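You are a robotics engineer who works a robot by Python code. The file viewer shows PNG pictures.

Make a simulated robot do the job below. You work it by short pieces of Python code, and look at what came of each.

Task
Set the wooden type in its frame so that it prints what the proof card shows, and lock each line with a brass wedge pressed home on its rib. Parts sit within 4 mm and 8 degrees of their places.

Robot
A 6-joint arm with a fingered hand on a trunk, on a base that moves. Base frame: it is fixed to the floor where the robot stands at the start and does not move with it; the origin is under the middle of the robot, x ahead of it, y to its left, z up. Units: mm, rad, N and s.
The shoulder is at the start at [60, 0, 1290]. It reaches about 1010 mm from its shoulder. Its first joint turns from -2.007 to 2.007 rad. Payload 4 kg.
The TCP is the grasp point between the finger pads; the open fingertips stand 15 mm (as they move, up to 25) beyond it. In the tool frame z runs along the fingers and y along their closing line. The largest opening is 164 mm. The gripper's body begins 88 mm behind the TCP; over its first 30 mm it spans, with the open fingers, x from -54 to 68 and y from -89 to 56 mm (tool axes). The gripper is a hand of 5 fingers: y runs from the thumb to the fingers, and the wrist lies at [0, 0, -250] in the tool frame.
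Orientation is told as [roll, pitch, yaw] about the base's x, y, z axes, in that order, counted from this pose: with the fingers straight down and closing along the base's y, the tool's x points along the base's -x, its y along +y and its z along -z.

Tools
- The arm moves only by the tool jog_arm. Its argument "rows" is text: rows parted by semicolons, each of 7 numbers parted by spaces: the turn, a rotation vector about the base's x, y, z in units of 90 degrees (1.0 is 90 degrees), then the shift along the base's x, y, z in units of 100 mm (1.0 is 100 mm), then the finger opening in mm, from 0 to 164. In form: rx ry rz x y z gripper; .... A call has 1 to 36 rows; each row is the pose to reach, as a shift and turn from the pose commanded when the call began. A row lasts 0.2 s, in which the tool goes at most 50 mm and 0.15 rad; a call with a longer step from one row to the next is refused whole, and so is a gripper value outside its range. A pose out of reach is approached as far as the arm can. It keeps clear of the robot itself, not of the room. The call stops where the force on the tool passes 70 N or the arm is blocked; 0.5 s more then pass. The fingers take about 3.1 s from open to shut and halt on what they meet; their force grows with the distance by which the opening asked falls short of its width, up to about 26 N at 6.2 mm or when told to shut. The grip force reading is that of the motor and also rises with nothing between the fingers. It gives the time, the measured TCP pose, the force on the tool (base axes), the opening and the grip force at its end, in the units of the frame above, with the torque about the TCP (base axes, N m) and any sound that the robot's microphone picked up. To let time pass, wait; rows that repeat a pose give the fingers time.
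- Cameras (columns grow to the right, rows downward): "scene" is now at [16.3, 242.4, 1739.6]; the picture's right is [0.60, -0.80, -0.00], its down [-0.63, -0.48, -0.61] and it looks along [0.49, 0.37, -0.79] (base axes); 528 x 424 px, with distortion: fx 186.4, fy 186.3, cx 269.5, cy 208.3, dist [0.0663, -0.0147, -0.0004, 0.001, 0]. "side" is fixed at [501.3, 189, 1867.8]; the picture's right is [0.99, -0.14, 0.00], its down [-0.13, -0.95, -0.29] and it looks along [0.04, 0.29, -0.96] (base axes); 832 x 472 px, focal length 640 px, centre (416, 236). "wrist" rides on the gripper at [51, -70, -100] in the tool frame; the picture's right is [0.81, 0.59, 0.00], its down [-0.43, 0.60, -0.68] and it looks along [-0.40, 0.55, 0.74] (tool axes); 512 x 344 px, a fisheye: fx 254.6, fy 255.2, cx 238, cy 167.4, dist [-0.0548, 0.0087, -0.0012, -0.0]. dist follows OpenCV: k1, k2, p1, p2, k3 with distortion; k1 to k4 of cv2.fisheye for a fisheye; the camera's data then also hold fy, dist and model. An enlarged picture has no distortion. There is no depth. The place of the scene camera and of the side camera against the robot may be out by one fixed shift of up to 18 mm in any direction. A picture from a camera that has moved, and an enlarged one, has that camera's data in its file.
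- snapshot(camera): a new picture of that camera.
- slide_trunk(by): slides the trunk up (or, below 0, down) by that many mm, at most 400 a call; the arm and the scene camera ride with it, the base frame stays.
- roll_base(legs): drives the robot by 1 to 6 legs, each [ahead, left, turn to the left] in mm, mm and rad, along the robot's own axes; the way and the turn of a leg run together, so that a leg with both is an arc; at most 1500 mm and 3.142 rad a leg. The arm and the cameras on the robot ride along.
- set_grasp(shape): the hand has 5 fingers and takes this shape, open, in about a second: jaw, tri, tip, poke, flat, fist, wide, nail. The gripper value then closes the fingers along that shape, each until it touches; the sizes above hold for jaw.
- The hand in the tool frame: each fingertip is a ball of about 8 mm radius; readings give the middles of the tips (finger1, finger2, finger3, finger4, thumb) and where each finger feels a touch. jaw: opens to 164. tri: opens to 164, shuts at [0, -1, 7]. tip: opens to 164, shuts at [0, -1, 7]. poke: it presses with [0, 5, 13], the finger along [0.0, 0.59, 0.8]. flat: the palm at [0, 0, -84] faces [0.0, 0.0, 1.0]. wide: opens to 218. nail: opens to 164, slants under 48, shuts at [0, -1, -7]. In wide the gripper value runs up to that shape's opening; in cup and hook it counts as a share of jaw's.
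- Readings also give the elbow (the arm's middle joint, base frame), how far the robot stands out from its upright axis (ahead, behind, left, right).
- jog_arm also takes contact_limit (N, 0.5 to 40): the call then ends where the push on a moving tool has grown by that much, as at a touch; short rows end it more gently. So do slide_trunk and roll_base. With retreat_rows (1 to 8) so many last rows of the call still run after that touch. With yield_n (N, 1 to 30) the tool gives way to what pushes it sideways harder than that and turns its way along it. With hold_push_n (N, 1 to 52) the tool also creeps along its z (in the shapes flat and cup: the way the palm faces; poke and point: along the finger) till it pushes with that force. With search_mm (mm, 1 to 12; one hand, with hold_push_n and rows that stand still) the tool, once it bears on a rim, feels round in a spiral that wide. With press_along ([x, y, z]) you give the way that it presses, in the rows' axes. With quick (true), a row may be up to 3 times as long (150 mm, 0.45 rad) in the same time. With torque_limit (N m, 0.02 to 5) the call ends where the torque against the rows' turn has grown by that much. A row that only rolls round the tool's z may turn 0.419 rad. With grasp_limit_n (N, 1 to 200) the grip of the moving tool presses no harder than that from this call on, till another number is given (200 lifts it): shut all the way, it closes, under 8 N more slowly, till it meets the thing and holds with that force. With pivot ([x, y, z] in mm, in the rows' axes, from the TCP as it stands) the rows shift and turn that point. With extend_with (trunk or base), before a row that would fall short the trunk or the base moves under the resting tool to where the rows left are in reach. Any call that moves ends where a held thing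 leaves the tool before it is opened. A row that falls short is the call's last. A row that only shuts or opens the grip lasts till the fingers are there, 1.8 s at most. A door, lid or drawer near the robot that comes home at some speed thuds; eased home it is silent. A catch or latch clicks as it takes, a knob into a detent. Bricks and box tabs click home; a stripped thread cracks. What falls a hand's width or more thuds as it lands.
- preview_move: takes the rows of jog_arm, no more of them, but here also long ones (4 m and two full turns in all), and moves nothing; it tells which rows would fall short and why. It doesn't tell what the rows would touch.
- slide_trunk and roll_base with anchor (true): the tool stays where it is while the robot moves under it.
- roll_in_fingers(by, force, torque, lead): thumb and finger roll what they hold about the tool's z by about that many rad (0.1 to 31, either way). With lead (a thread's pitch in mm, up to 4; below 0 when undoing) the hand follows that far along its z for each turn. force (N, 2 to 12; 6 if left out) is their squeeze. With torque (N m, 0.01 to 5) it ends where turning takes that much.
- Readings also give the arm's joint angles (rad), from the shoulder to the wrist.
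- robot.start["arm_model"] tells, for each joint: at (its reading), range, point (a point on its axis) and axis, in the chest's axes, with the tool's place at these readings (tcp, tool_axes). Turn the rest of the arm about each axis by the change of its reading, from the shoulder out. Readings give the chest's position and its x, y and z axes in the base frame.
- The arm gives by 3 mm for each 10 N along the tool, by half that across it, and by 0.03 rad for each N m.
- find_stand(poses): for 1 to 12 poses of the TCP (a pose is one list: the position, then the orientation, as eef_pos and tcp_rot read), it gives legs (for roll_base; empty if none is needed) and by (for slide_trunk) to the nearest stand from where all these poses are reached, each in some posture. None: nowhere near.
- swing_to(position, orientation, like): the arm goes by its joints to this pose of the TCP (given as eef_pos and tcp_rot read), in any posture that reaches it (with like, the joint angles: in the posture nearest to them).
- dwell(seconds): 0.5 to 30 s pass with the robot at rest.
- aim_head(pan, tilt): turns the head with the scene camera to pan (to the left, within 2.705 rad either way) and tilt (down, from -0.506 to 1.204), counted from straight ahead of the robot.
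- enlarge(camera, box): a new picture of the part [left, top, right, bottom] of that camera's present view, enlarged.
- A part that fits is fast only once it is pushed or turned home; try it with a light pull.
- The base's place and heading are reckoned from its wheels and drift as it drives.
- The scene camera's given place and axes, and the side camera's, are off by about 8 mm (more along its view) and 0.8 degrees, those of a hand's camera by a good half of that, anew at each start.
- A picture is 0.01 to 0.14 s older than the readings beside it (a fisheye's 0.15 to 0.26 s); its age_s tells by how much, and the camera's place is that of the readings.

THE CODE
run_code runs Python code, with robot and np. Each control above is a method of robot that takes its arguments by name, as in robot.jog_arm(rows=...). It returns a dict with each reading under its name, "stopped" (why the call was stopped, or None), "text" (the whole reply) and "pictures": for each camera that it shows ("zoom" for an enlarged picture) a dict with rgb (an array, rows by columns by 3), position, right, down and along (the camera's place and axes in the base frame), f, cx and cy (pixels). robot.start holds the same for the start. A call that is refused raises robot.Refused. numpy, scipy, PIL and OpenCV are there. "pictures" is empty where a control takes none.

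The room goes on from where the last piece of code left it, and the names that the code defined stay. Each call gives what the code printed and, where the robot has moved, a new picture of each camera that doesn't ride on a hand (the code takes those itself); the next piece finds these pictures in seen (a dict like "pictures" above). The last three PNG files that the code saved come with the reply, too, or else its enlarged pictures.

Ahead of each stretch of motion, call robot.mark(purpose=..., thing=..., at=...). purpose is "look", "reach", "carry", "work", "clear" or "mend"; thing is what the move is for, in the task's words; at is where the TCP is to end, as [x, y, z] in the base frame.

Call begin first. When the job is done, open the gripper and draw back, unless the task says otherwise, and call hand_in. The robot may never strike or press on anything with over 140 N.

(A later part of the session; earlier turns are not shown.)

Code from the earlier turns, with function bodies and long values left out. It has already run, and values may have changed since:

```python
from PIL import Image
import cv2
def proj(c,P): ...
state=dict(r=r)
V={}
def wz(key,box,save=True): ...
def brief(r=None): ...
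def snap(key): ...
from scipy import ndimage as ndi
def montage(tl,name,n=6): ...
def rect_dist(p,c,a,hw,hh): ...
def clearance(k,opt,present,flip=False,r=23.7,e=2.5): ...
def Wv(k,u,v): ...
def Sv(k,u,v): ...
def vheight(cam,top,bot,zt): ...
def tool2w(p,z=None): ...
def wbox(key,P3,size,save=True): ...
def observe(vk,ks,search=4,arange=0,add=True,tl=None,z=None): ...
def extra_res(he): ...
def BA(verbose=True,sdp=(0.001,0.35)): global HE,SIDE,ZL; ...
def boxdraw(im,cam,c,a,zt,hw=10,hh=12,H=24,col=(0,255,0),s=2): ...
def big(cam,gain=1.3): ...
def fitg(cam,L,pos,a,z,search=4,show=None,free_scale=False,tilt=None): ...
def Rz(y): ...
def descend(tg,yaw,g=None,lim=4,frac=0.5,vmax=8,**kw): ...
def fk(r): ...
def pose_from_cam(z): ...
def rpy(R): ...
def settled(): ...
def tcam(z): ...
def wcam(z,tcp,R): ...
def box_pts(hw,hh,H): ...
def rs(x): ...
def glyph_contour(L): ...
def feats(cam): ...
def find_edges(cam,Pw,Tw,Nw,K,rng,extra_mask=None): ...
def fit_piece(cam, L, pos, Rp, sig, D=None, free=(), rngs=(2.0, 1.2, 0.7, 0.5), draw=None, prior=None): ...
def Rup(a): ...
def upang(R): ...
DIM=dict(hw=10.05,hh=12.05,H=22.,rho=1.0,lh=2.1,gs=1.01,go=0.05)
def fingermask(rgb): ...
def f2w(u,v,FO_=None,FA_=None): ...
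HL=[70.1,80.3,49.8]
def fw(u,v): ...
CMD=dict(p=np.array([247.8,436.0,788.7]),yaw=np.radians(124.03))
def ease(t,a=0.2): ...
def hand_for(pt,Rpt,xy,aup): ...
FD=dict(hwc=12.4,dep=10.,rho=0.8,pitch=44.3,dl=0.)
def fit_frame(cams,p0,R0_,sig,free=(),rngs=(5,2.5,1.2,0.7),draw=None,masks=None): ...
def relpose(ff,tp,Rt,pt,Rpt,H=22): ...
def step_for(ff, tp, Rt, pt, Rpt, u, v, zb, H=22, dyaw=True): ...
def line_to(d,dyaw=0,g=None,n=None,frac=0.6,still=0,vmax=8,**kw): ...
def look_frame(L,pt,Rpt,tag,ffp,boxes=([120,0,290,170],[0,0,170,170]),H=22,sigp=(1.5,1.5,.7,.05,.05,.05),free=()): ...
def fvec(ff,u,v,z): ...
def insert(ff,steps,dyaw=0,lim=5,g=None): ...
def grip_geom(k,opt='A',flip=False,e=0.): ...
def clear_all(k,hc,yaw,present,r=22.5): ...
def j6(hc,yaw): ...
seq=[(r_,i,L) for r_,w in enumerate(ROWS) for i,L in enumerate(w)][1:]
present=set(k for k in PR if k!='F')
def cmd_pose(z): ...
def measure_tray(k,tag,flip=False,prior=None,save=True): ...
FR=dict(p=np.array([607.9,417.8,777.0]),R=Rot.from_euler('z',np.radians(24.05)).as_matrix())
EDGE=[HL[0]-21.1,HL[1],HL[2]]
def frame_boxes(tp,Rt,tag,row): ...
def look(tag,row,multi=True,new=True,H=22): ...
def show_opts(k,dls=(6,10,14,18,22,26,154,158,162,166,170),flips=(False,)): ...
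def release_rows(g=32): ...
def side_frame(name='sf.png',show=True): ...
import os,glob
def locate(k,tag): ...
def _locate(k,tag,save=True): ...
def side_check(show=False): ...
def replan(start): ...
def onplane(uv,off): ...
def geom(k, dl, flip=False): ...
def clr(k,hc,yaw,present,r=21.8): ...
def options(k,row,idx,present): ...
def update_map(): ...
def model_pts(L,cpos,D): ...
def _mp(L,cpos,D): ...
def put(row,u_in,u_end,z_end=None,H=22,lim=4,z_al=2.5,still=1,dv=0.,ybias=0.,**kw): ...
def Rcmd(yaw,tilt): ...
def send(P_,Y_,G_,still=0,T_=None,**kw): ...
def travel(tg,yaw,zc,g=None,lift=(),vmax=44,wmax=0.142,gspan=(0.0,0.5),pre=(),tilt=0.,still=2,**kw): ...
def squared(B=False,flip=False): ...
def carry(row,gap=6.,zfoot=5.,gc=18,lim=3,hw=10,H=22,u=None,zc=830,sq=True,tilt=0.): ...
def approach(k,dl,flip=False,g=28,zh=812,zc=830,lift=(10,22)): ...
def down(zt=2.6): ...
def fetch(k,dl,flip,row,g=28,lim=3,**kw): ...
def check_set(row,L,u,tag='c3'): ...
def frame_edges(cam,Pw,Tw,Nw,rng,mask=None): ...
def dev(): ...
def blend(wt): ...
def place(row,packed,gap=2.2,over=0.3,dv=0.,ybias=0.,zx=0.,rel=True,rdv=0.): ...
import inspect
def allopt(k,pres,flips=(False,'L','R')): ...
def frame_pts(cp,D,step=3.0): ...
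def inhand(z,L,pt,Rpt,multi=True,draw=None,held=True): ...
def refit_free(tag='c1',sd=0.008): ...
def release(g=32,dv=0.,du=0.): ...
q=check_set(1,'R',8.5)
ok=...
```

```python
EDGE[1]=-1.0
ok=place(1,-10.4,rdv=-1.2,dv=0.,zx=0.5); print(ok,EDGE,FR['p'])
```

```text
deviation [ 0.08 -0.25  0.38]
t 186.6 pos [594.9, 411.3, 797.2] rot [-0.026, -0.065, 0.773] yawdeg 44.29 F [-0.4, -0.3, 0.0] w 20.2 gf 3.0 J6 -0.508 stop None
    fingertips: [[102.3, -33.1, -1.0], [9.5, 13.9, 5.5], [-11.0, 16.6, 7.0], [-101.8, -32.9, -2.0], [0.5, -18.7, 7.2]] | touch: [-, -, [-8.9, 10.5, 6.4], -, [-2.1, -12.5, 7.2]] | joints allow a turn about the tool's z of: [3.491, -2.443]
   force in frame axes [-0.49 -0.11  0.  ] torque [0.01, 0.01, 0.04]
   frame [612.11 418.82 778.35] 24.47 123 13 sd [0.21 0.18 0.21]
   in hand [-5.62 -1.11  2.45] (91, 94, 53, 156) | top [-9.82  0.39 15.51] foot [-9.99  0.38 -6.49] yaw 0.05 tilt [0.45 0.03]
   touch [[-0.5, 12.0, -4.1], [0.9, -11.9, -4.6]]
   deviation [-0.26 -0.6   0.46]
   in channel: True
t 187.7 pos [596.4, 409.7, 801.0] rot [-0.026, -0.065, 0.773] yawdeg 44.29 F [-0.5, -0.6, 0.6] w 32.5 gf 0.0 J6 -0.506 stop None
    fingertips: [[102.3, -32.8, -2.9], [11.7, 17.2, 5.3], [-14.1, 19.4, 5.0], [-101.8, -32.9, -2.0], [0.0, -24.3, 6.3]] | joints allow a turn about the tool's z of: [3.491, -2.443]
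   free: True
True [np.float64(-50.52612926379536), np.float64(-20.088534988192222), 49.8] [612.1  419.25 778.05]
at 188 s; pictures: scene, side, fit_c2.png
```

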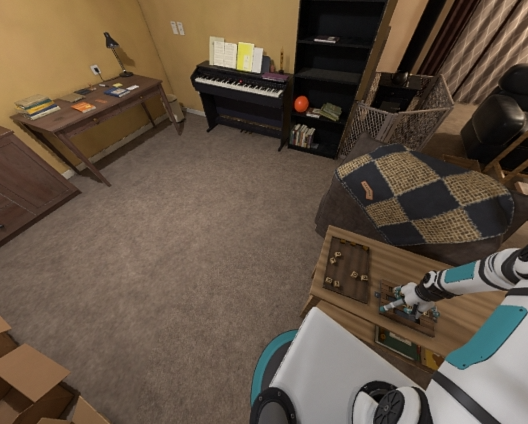

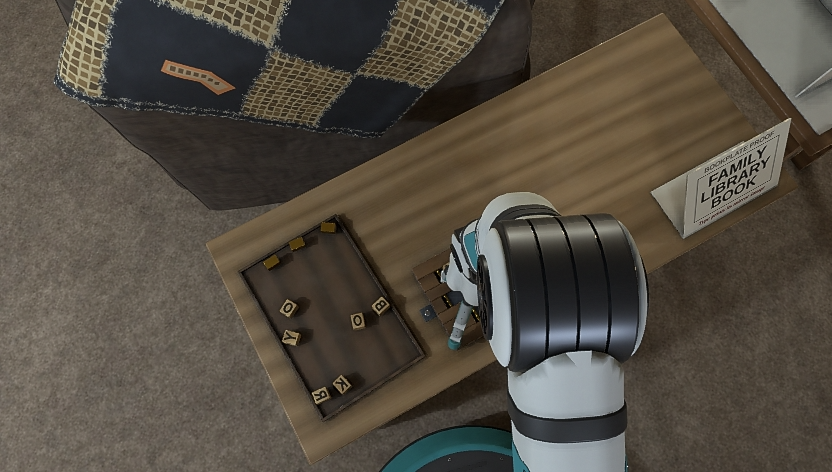

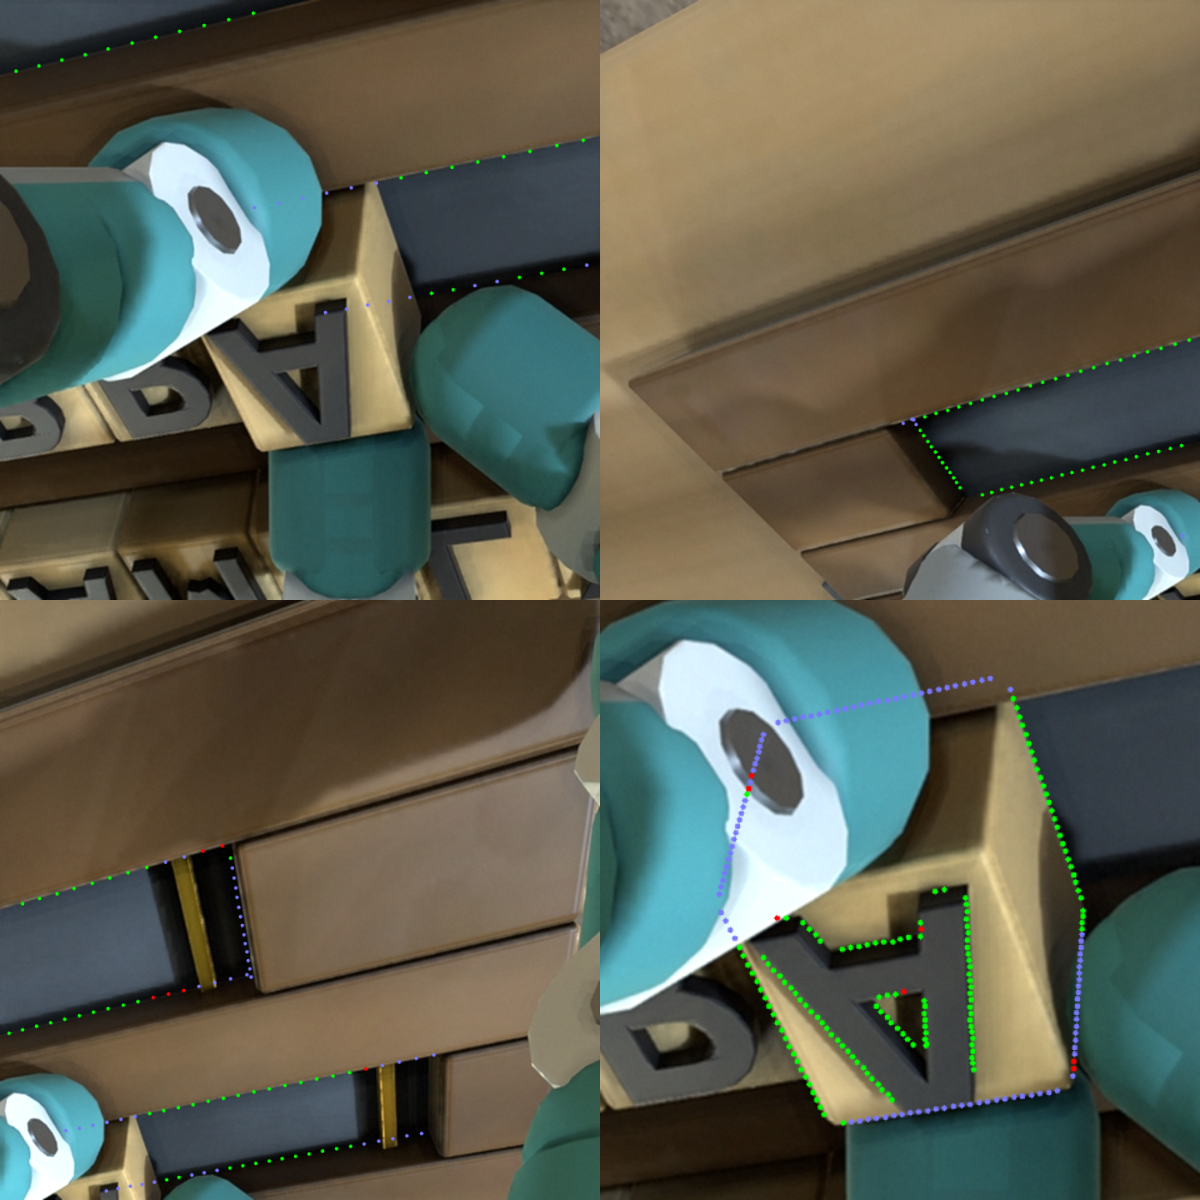

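```python
q=check_set(1,'A',-10.2); os.remove('c3.png'); os.remove('fit_c3.png')
tp,Rt=cmd_pose(V['c3']); ks=['c3p','c30','c31']
for i,b in enumerate(([300,0,460,160],[180,80,340,240],[130,0,290,160])): wz('c3x%d'%i,b,False); ks.append('c3x%d'%i)
cams=[wcam(V[k],tp,Rt) for k in ks]
ff=fit_frame(cams[:3],FR['p'],FR['R'],[2,2,2,.003,.003,.01],rngs=(4,2,1.0,0.6)); print(ff['p'],np.degrees(upang(ff['R']))-90,ff['D'],ff['n'])
def ortho(cams,ff,u0,u1,v0,v1,z=0.,ppm=6,grid=True):
    U,Vv=np.meshgrid(u0+(np.arange(int((u1-u0)*ppm))+.5)/ppm,v1-(np.arange(int((v1-v0)*ppm))+.5)/ppm)
    Pw=ff['p']+np.stack([U,Vv,U*0+z],-1).reshape(-1,3)@ff['R'].T; out=np.zeros(U.shape+(3,),np.uint8); best=np.zeros(U.shape)
    for c in cams:
        uv=proj(c,Pw).reshape(U.shape+(2,)).astype(np.float32); H_,W_=c['rgb'].shape[:2]; m=np.minimum(np.minimum(uv[...,0],W_-1-uv[...,0]),np.minimum(uv[...,1],H_-1-uv[...,1])); m[((Pw-c['position'])@c['along']).reshape(U.shape)<10]=0
        im=cv2.remap(c['rgb'],uv[...,0],uv[...,1],cv2.INTER_CUBIC); s=m>best; out[s]=im[s]; best[s]=m[s]
    out=np.clip(out*1.5,0,255).astype(np.uint8)
    if grid:
        for u in np.arange(np.ceil(u0/10)*10,u1,10):
            x=int((u-u0)*ppm); cv2.line(out,(x,0),(x,8),(255,255,0),1); cv2.putText(out,str(int(u)),(x-12,22),0,0.4,(255,255,0),1)
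        for v in np.arange(np.ceil(v0/10)*10,v1,10):
            y=int((v1-v)*ppm); cv2.line(out,(0,y),(8,y),(255,255,0),1); cv2.putText(out,str(int(v)),(10,y+4),0,0.4,(255,255,0),1)
    return out
Image.fromarray(ortho(cams,ff,-115,110,-90,30)).save('t.png')
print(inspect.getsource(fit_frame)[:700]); print(FD if 'FD' in globals() else '')
```

```text
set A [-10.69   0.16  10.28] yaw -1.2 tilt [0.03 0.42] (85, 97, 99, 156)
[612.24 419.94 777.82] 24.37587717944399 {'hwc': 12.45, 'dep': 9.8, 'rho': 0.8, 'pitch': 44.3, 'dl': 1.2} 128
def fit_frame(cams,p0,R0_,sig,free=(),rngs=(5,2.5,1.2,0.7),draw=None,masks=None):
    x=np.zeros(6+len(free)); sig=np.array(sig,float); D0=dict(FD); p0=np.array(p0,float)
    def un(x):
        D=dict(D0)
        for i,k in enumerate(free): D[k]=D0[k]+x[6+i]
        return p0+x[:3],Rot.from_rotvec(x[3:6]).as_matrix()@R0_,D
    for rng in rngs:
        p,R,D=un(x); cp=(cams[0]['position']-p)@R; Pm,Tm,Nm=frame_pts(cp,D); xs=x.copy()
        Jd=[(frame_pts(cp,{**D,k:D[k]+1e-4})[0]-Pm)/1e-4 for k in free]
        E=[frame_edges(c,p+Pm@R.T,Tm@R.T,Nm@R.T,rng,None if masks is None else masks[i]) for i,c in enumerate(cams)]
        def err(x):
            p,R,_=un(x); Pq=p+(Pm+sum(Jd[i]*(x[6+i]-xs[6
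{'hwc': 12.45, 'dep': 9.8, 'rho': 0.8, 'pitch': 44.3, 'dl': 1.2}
at 188 s; pictures: t.png
```

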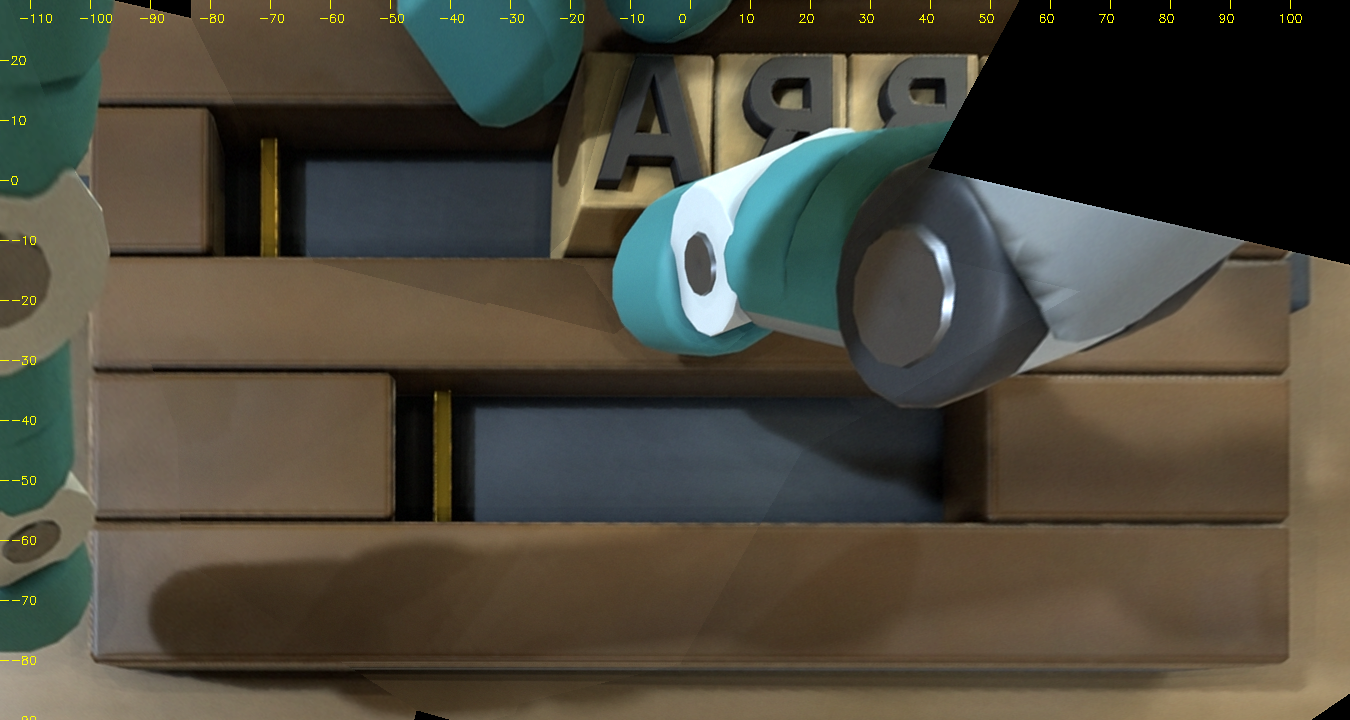

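```python
_frame_pts1=frame_pts; _frame_edges0=frame_edges
FD.update(sn=0.,sf=0.,sl=0.)
def frame_pts(cp,D,step=3.0):
    Pn,Tn,Nn=_frame_pts1(cp,D,step); P2=[];T2=[];N2=[]; hw,rho=D['hwc'],D['rho']
    def add(p,t,nin):
        vis=(cp-p)@nin>0
        if vis: p=p-nin*rho*0.3-[0,0,rho*0.3]; nn=nin
        else:
            p=p-nin*rho-[0,0,rho]; nn=np.cross(t,p-cp); nn/=np.linalg.norm(nn); nn*=np.sign(nn@nin); p=p+rho*nn
        P2.append(p);T2.append(t*1.01);N2.append(nn)
    for r_ in range(3):
        vc=(1-r_)*D['pitch']
        for s in (1,-1):
            ve=vc+s*hw; sd=np.sign(ve-cp[1]); rail=(sd==-s)   # the nearer edge of the seam hides it
            if r_==0 and cp[1]<0 and s==1: continue
            us=np.r_[np.arange(-97,-HL[r_]+(7 if rail and not WSET[r_] else -1),step),np.arange(HL[r_]+3,97,step) if (r_==2 or cp[1]>0) else []]
            for u in us: add(np.array([u,ve+sd*(D['sn'] if rail else D['sf']),0.]),np.array([1.,0,0]),np.array([0,sd,0.]))
        if not WSET[r_]:
            for q in np.arange(-10,10.1,step/2): add(np.array([-HL[r_]+0.6+D['sl'],vc+q,0.]),np.array([0,1.,0]),np.array([1.,0,0]))
    return np.r_[Pn,P2],np.r_[Tn,T2],np.r_[Nn,N2]
WSET=[False]*3
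def frame_edges(cam,Pw,Tw,Nw,rng,mask=None):
    tgt,n,ok,ppm,ins=_frame_edges0(cam,Pw,Tw,Nw,rng); m=np.linalg.norm(Tw,axis=1)>1.005
    t_,f,g,lr=cam['ff']; uv=proj(cam,Pw[m]); nn=n[m]; t=np.c_[nn[:,1],-nn[:,0]]; R_=np.maximum(2.5,min(rng,2.5)*ppm[m]); s=np.linspace(-1,1,61)[None]*R_[:,None]
    def at(img,s): return np.mean([ndi.map_coordinates(img,[uv[:,1,None]+nn[:,1,None]*s+t[:,1,None]*o,uv[:,0,None]+nn[:,0,None]*s+t[:,0,None]*o],order=1,mode='nearest') for o in (-4,-2,0,2,4)],0)
    sc=at(t_[...,0],s-0.7)-at(t_[...,0],s+0.7); j=sc.argmax(1); sj=s[np.arange(len(j)),j][:,None]
    a=at(t_[...,0],sj-3)[:,0]; b=np.minimum(at(t_[...,0],sj+1.5),at(t_[...,0],sj+3))[:,0]; fa=at(f,sj-7)[:,0]; ga=at(g,sj-7)[:,0]
    ok[m]=ins[m]&(b<0.72*a)&(fa<-0.1)&(ga<-0.06)&(a<150)&(a>30)&(j>0)&(j<60); tgt[m]=uv+nn*sj
    return tgt,n,ok,ppm,ins
ff0=ff; tl=[]
f1=fit_frame(cams,ff0['p'],ff0['R'],[2,2,2,.003,.003,.01],free=('sn','sf','sl'),rngs=(2,1.0,0.6),draw=tl); print(f1['p'],np.degrees(upang(f1['R']))-90,f1['D'],f1['n'],f1['nend'],f1['sd'][:3]); montage([cv2.resize(t,(500,500)) for t in tl],'t.png',3)
for tag in ('c1','c2'):
    tp_,Rt_=state['tp'],state['Rt']; tp_,Rt_=V[tag]['tcp'],V[tag]['R']; cs=[wcam(V[tag+k],tp_,Rt_) for k in 'p01']
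    f1=fit_frame(cs,FR['p'],FR['R'],[2,2,2,.01,.01,.01],free=('sn','sf','sl'),rngs=(4,2,1.0,0.6)); print(tag,f1['p'],np.degrees(upang(f1['R']))-90,f1['D'],f1['n'],f1['nend'],f1['sd'][:3])
```

```text
[612.37 420.07 777.67] 24.191957618466418 {'hwc': 12.45, 'dep': 9.8, 'rho': 0.8, 'pitch': 44.3, 'dl': 1.2, 'sn': np.float64(-0.21794916705749734), 'sf': np.float64(-0.17104136431741848), 'sl': np.float64(0.0585051594404395)} 434 69 [0.08 0.08 0.1 ]
c1 [609.73 418.16 777.27] 24.078269708890645 {'hwc': 12.45, 'dep': 9.8, 'rho': 0.8, 'pitch': 44.3, 'dl': 1.2, 'sn': np.float64(-0.2217340496773463), 'sf': np.float64(-0.1268222841574502), 'sl': np.float64(0.15633479413371096)} 217 32 [0.11 0.1  0.13]
c2 [609.67 418.9  778.98] 24.06539523123655 {'hwc': 12.45, 'dep': 9.8, 'rho': 0.8, 'pitch': 44.3, 'dl': 1.2, 'sn': np.float64(-0.2676181070982851), 'sf': np.float64(-0.12147284245973164), 'sl': np.float64(-0.5696202603895298)} 212 26 [0.29 0.27 0.26]
at 188 s; pictures: t.png
```

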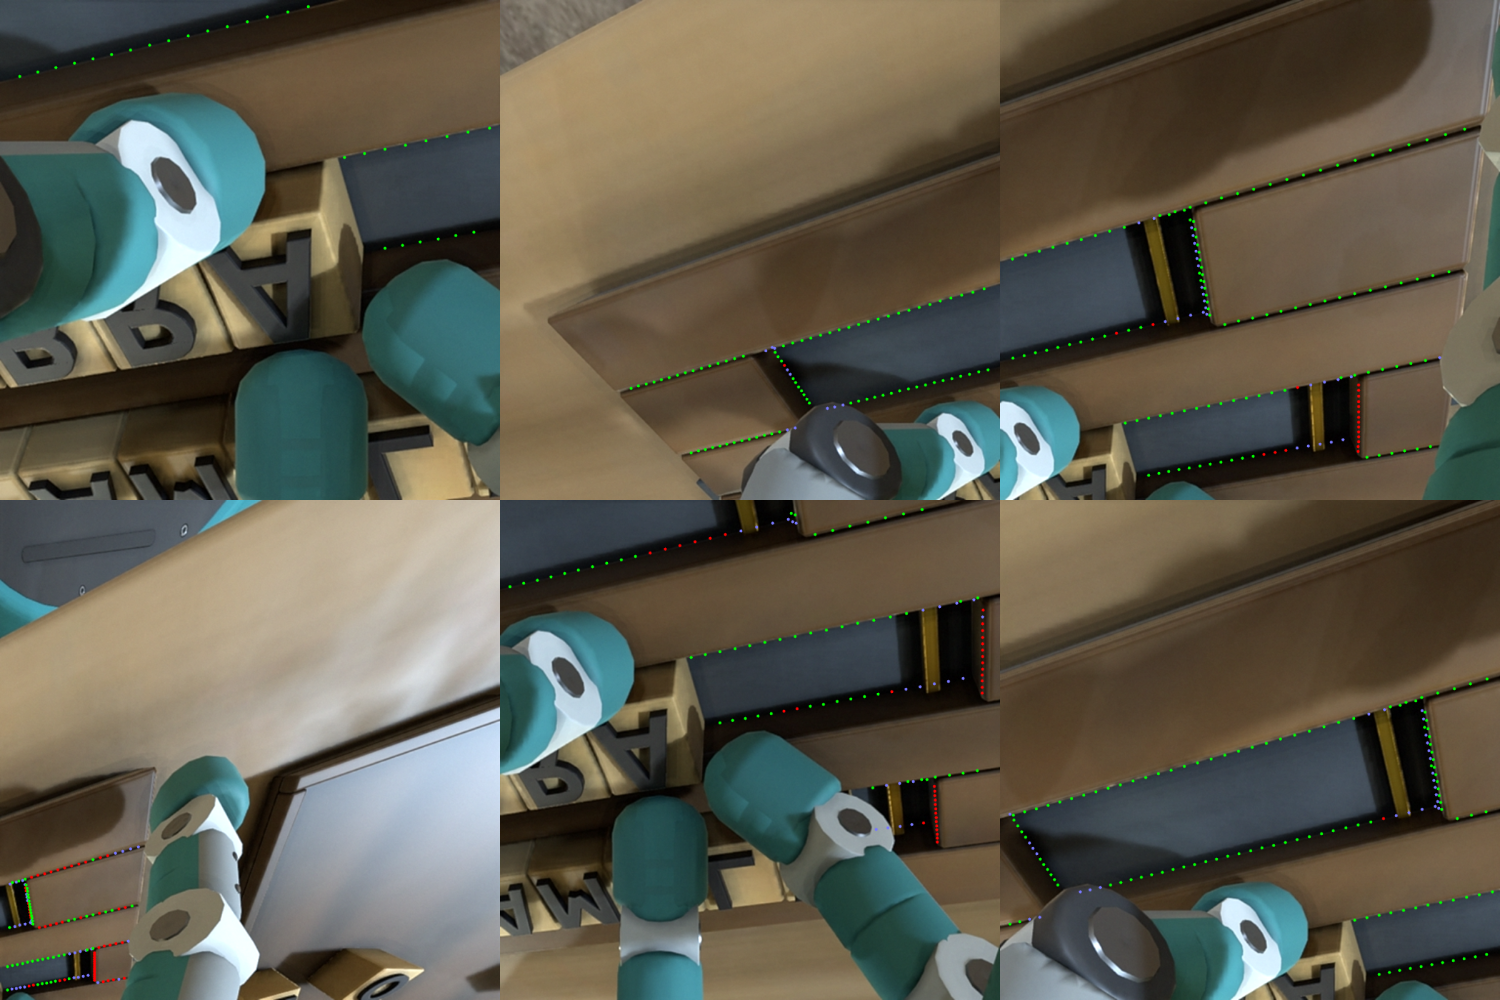

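```python
FD.update(sn=-0.23,sf=-0.14,sl=0.)
EDGE[1]=-20.9
seq2=[(2,0,'B'),(2,1,'O'),(2,2,'O'),(2,3,'K'),(1,5,'R'),(1,6,'Y')]; seq=seq[:10]+seq2
print(update_map()); replan(10)
ok=fetch('B1',20,False,2,gap=5.); print(ok, dev())
```

```text
tray check, off: {'W1': ([-0.3, 0.9], np.float64(0.1), 0.69), 'W2': ([-0.5, 0.9], np.float64(-1.3), 0.75), 'W3': ([-0.7, 0.5], np.float64(-0.5), 0.65)}
{}
(2, 0, 'B') (0.9, 'B1', 20, False, (4.3, 'O2'), (23.6, 'O1'), 49)
(2, 1, 'O') (0.4, 'O2', 20, False, (65.2, 'Y1'), (19.9, 'R2'), -4)
(2, 2, 'O') (0.7, 'O1', 20, True, (5.5, 'Y1'), (42.9, 'W1'), -131)
(2, 3, 'K') (26.5, 'K', 8, False, (-6.9, 'R2'), (63.6, 'R2'), -12)
(1, 5, 'R') (1.2, 'R2', 20, False, (61.0, 'Y1'), (36.2, 'Y1'), 89)
(1, 6, 'Y') (0.0, 'Y1', 20, False, (102.7, 'W1'), (44.9, 'W2'), -54)
rows 15 turn -75 J6 1.17
t 191.4 pos [423.8, 391.3, 813.5] rot [0.003, -0.006, -0.54] yawdeg -30.94 F [-0.3, 1.1, -0.7] w 29.1 gf 0.1 J6 0.878 stop None
    mean force: [-0.26, -0.24, 0.12] | fingertips: [[112.6, -36.9, -10.4], [13.4, 17.6, 6.1], [-12.8, 17.9, 5.8], [-113.1, -36.1, -10.8], [0.5, -22.3, 6.0]] | joints allow a turn about the tool's z of: [2.094, -3.84]
     B1 [ 1.12  0.43 -1.36] da 0.2 0.59
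     O2 [ 1.46  0.91 -1.9 ] da 0.1 0.93
   map [431.52 390.8  784.51] own [431.4  390.46 784.51]
   offset [ 1.19  0.76 -1.29]
t 192.8 pos [425.9, 394.6, 788.1] rot [0.003, -0.006, -0.54] yawdeg -30.94 F [0.1, 0.7, -0.1] w 29.1 gf 0.0 J6 0.874 stop None
    fingertips: [[112.6, -36.9, -10.4], [13.4, 17.6, 6.1], [-12.8, 17.9, 5.8], [-113.1, -36.1, -10.8], [0.5, -22.3, 6.0]] | joints allow a turn about the tool's z of: [2.094, -3.84]
   B1 at [430.84 389.35 783.3 ] d [-0.63 -1.29] da 0.2 (93, 105, 87, 156)
   in tool [-5.43 -3.14  3.84]
rows 17 turn 74 J6 -0.91
t 197.5 pos [656.4, 390.8, 806.7] rot [-0.003, 0.001, 0.755] yawdeg 43.26 F [-0.4, 0.8, 0.3] w 23.3 gf 3.4 J6 -0.918 stop None
    mean force: [0.03, -0.29, -0.17] | fingertips: [[100.4, -32.9, -1.1], [10.0, 13.2, 5.0], [-10.6, 15.6, 6.0], [-101.1, -32.9, -2.7], [0.5, -19.3, 6.2]] | touch: [-, -, [-9.2, 10.5, 5.4], -, [-1.5, -13.0, 6.3]] | joints allow a turn about the tool's z of: [3.84, -2.094]
   frame [611.1  418.21 780.24] 24.77 88 14 sd [0.42 0.27 0.59]
   in hand [-5.05 -1.23  1.84] (98, 103, 53, 156) | top [ 35.1  -44.25  24.83] foot [ 34.96 -44.46   2.83] yaw -2.24 tilt [0.37 0.55]
   touch [[-0.2, 12.5, -3.5], [0.9, -12.2, -4.5]]
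True [-1.34 -0.54  2.18]
at 198 s; pictures: scene, side, sf.png, fit_c1.png
```

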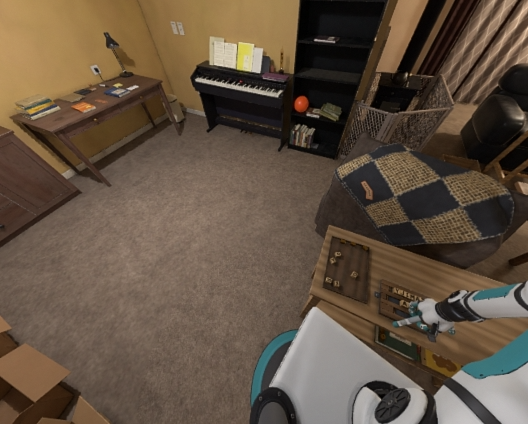

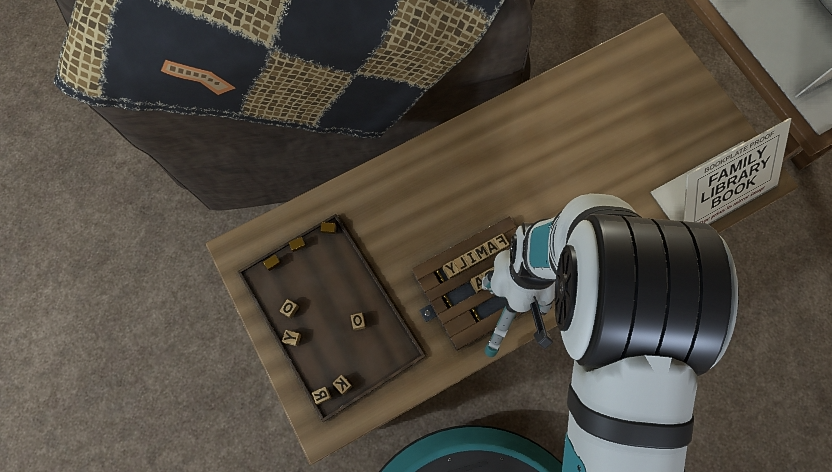

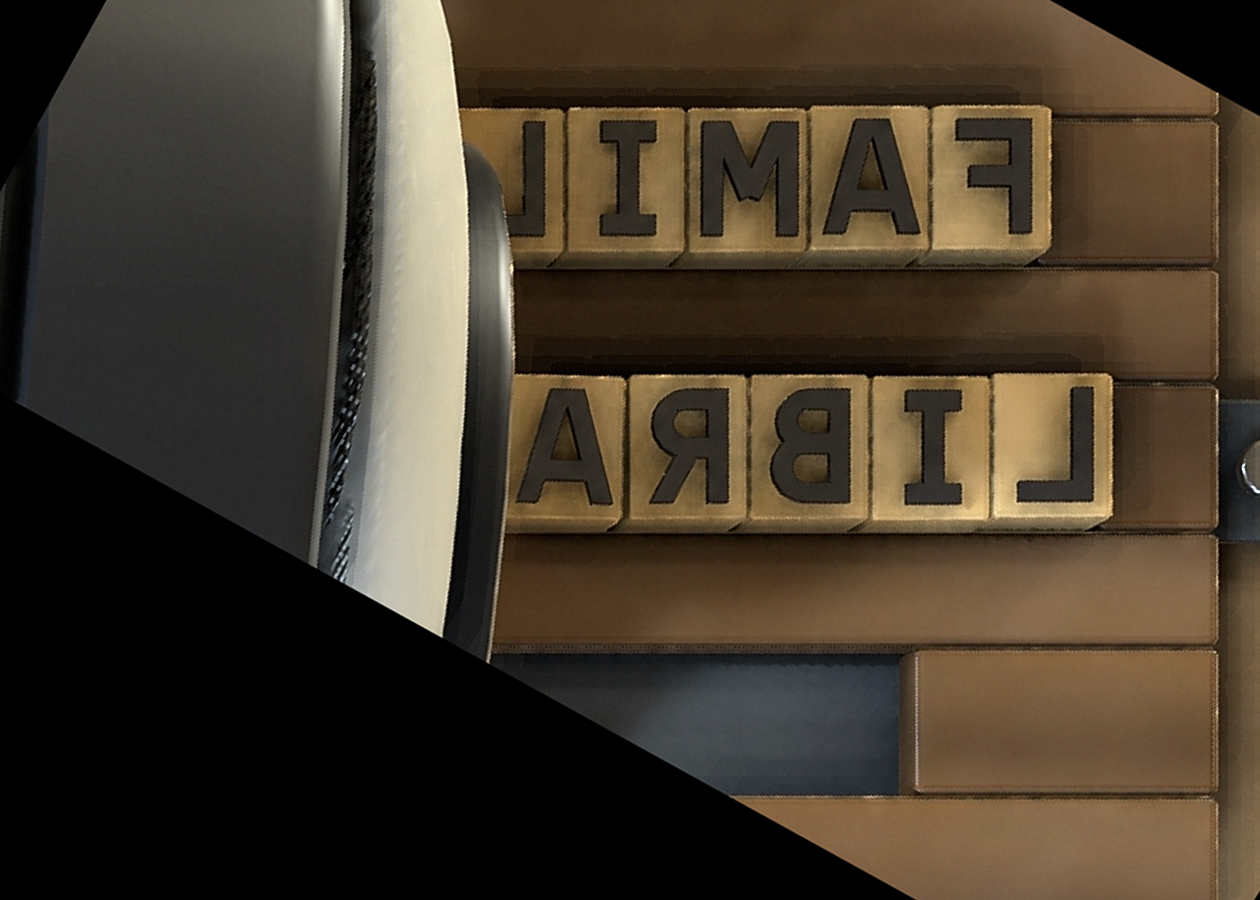

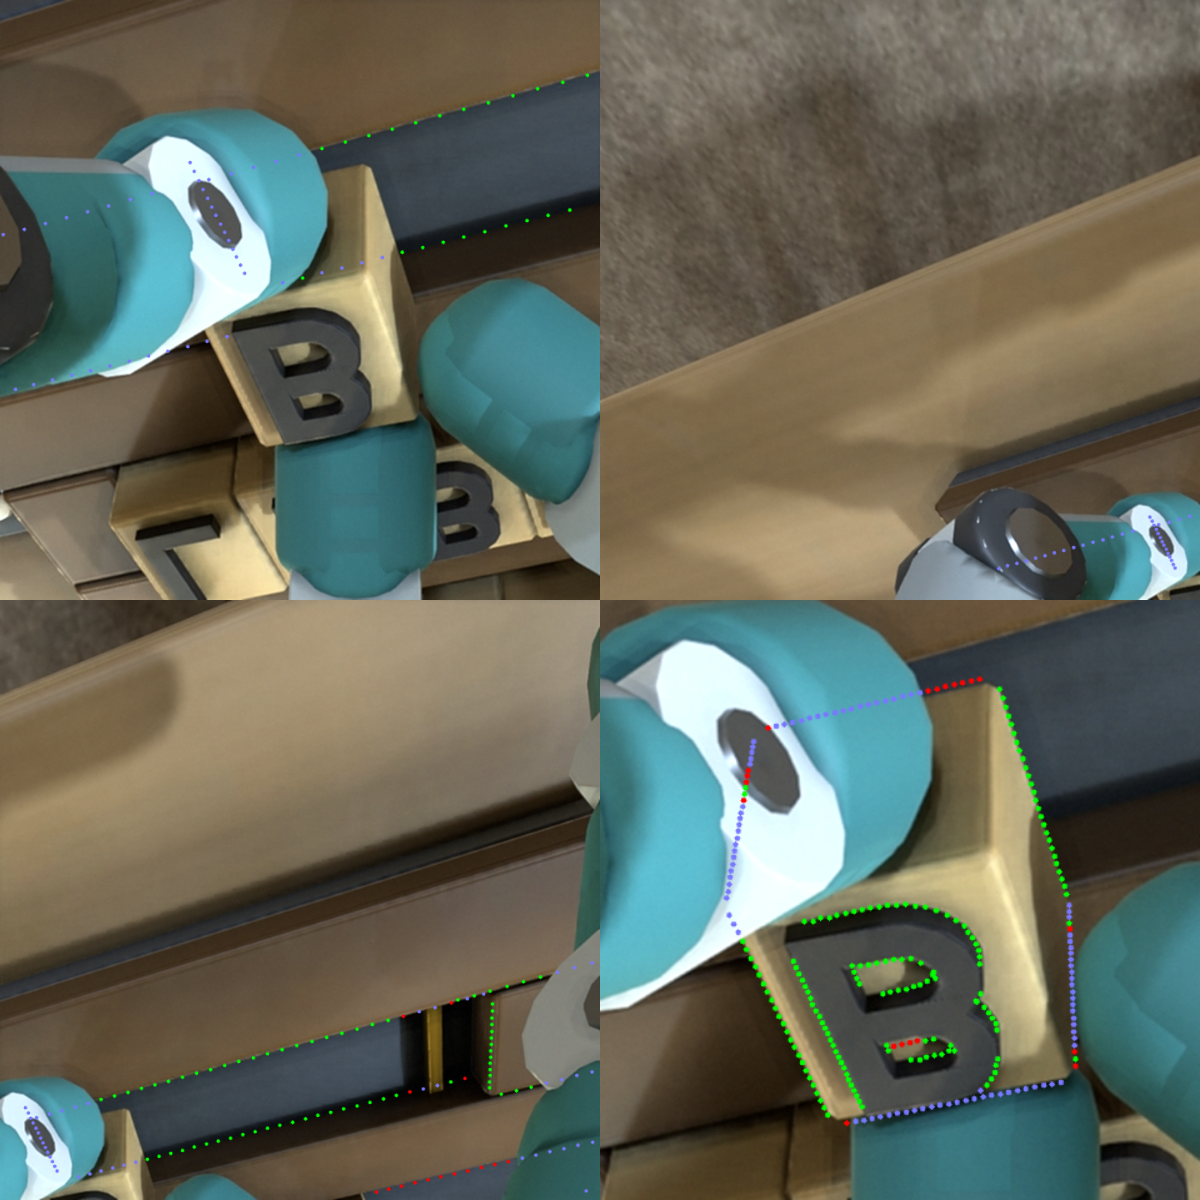

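```python
def frame_boxes(tp,Rt,tag,row):
    ks=[]; bs=[[60,0,220,160],[200,0,360,160]] if row<2 else [[230,50,390,210],[120,120,280,280]]
    if row==1 and EDGE[1]<-15: bs=bs+[[240,70,400,230]]
    for i,b in enumerate(bs): wz(tag+str(i),b,False); ks.append(tag+str(i))
    return ks
FSIG=[1.5,1.5,1.0,.003,.003,.004]
def look(tag,row,multi=True,new=True,H=22):
    k=state['pick'][0]; L=k[0]
    if new: snap(tag); state['snap']=tag; wbox(tag+'p',tool2w(state['pt']+[0,0,14]),120,False)
    tp,Rt=cmd_pose(V[tag]); ks=[tag+'p']+frame_boxes(tp,Rt,tag,row); cams=[wcam(V[q],tp,Rt) for q in ks]; tl=[]
    ff=fit_frame(cams,FR['p'],FR['R'],FSIG,draw=tl,rngs=(3,2,1.0,0.6))
    t2=[]; f=inhand(V[tag+'p'],L,state['pt'],state['Rpt'],multi,t2); montage([cv2.resize(t,(600,600)) for t in (tl[:1]+tl[-2:])+t2],'fit_'+tag+'.png',2)
    state['pt'],state['Rpt']=f['p'],f['R']; top,bot,dy_,Rr=relpose(ff,tp,Rt,f['p'],f['R'],H)
    print('   frame',ff['p'],round(np.degrees(upang(ff['R']))-90,2),ff['n'],ff['nend'],'sd',ff['sd'][:3])
    print('   in hand',f['p'],f['inl'],'| top',top,'foot',bot,'yaw',round(np.degrees(dy_),2),'tilt',np.degrees(Rr[:2,2]))
    if state['r'].get('touch'): print('   touch',[((np.array(t)-f['p'])@f['R']).round(1).tolist() for t in state['r']['touch'] if t is not None])
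    state.update(ff=ff,tp=tp,Rt=Rt,top=top,bot=bot,dy=dy_,Rr=Rr,inl=f['inl'],cams=cams)
look('c1',2,new=False); print(dev()); Image.fromarray(ortho(state['cams'],state['ff'],-115,110,-90,40)).save('t.png')
```

```text
frame [610.38 418.7  779.04] 24.61 110 14 sd [0.3  0.21 0.41]
   in hand [-5.06 -1.23  1.84] (98, 103, 53, 156) | top [ 35.76 -44.87  25.95] foot [ 35.54 -45.09   3.95] yaw -2.09 tilt [0.56 0.59]
   touch [[-0.2, 12.5, -3.5], [0.9, -12.2, -4.5]]
[-1.79  0.2   0.99]
at 198 s; pictures: fit_c1.png, t.png
```

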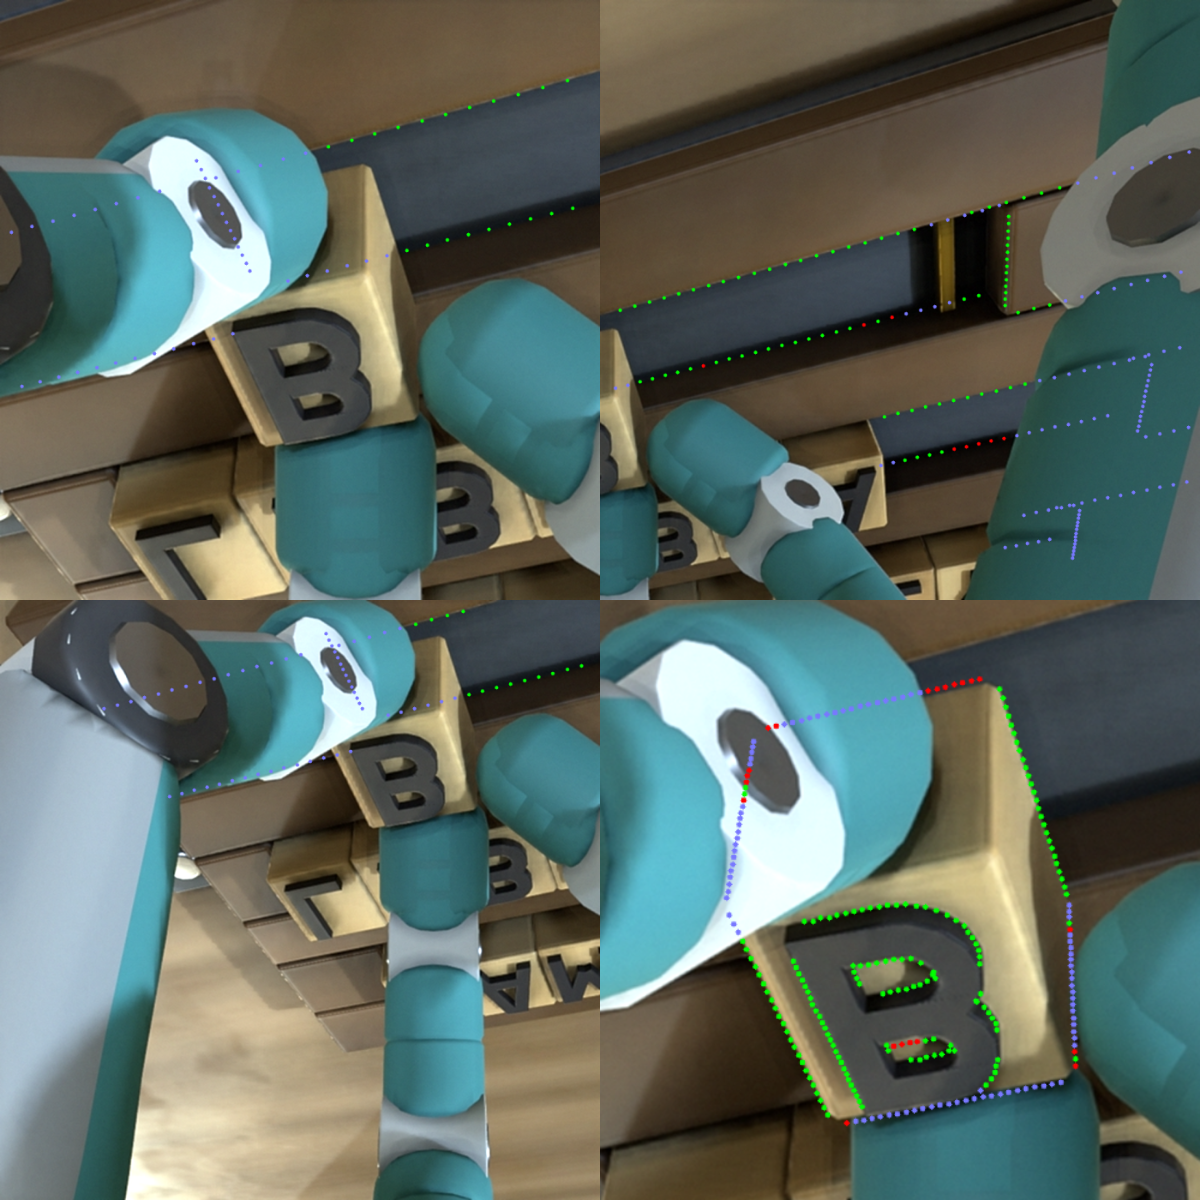

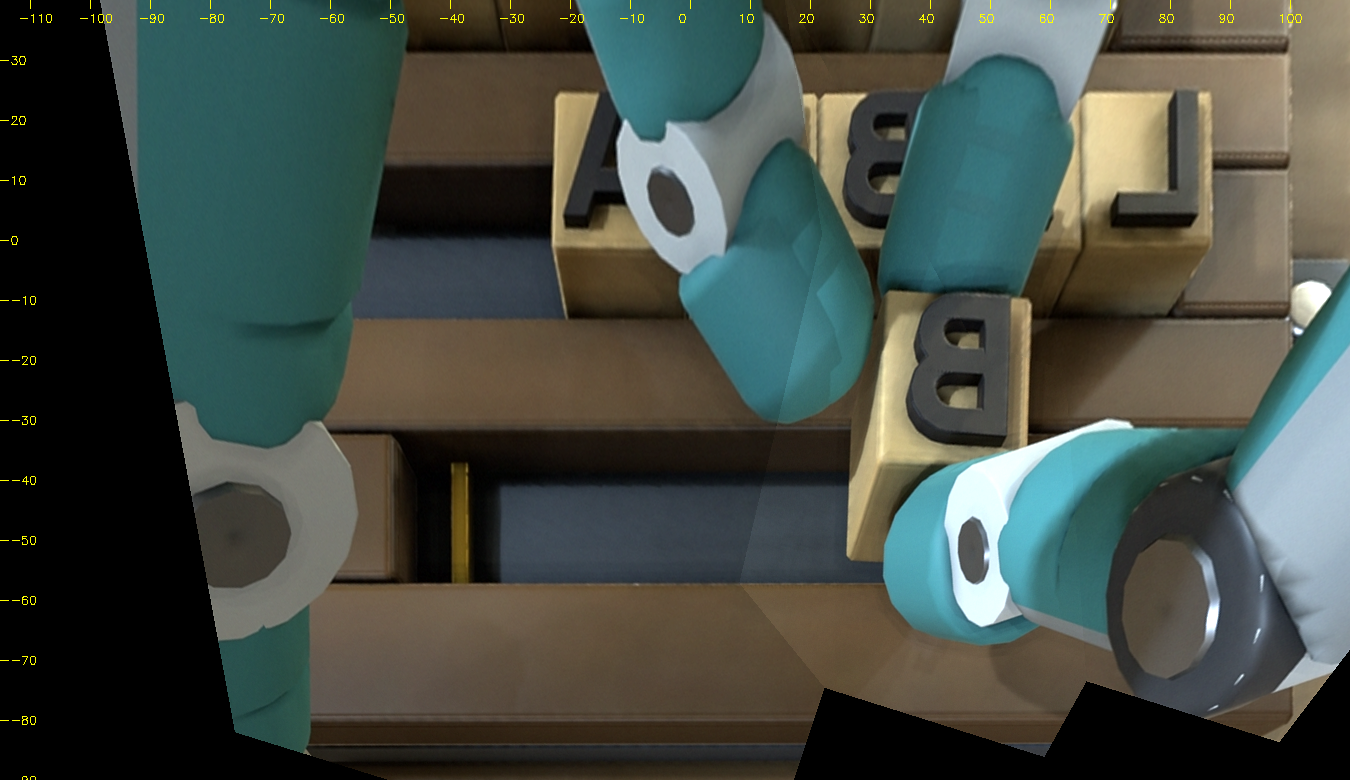

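```python
src=inspect.getsource(frame_pts).replace("np.arange(HL[r_]+3,97,step) if (r_==2 or cp[1]>0) else []","np.arange(HL[r_]+(3 if (r_==2 or cp[1]>0) else 10),97,step/2)"); exec(src)
look('c1',2,new=False); print(dev())
ok=place(2,39.7,rdv=-1.2,dv=0.,over=0.6); print(ok,EDGE,FR['p'])
```

```text
frame [610.38 418.72 779.02] 24.61 123 14 sd [0.28 0.18 0.33]
   in hand [-5.06 -1.23  1.84] (98, 103, 53, 156) | top [ 35.74 -44.88  25.98] foot [ 35.53 -45.11   3.99] yaw -2.1 tilt [0.55 0.59]
   touch [[-0.2, 12.4, -3.5], [0.9, -12.3, -4.5]]
[-1.79  0.22  0.97]
   deviation [-1.79  0.22  0.97]
t 199.4 pos [659.1, 392.0, 795.2] rot [-0.006, 0.003, 0.79] yawdeg 45.26 F [-0.3, -1.4, 1.1] w 23.3 gf 3.4 J6 -0.958 stop None
    fingertips: [[100.4, -32.9, -1.1], [10.0, 13.2, 5.0], [-10.6, 15.6, 6.0], [-101.1, -32.9, -2.7], [0.5, -19.3, 6.2]] | touch: [-, -, [-10.8, 13.0, 5.4], -, [-1.8, -13.0, 7.7]] | joints allow a turn about the tool's z of: [4.014, -2.094]
   force in frame axes [-0.85 -1.14  1.11] torque [0.01, 0.03, -0.04]
   frame [612.17 419.09 779.45] 24.1 126 0 sd [1.38 0.68 0.35]
   in hand [-5.61 -1.13  2.63] (100, 104, 61, 156) | top [ 40.45 -43.2   14.31] foot [ 38.71 -43.45  -7.62] yaw 0.51 tilt [4.52 0.65]
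   touch [[0.2, 15.1, -2.7], [1.0, -12.4, -5.0]]
   deviation [-0.   -0.17  1.4 ]
   in channel: True
t 200.5 pos [660.4, 390.4, 802.0] rot [-0.006, 0.003, 0.79] yawdeg 45.26 F [-0.4, 0.1, 0.3] w 30.7 gf 0.0 J6 -0.96 stop None
    fingertips: [[104.5, -34.4, -4.2], [12.0, 16.5, 4.9], [-14.4, 18.1, 6.7], [-103.9, -34.7, -4.7], [-0.5, -23.2, 6.4]] | joints allow a turn about the tool's z of: [4.014, -2.094]
   free: True
True [np.float64(-50.52612926379536), -20.9, np.float64(28.609857827833082)] [612.13 419.19 778.54]
at 201 s; pictures: scene, side, fit_c1.png, fit_c2.png
```

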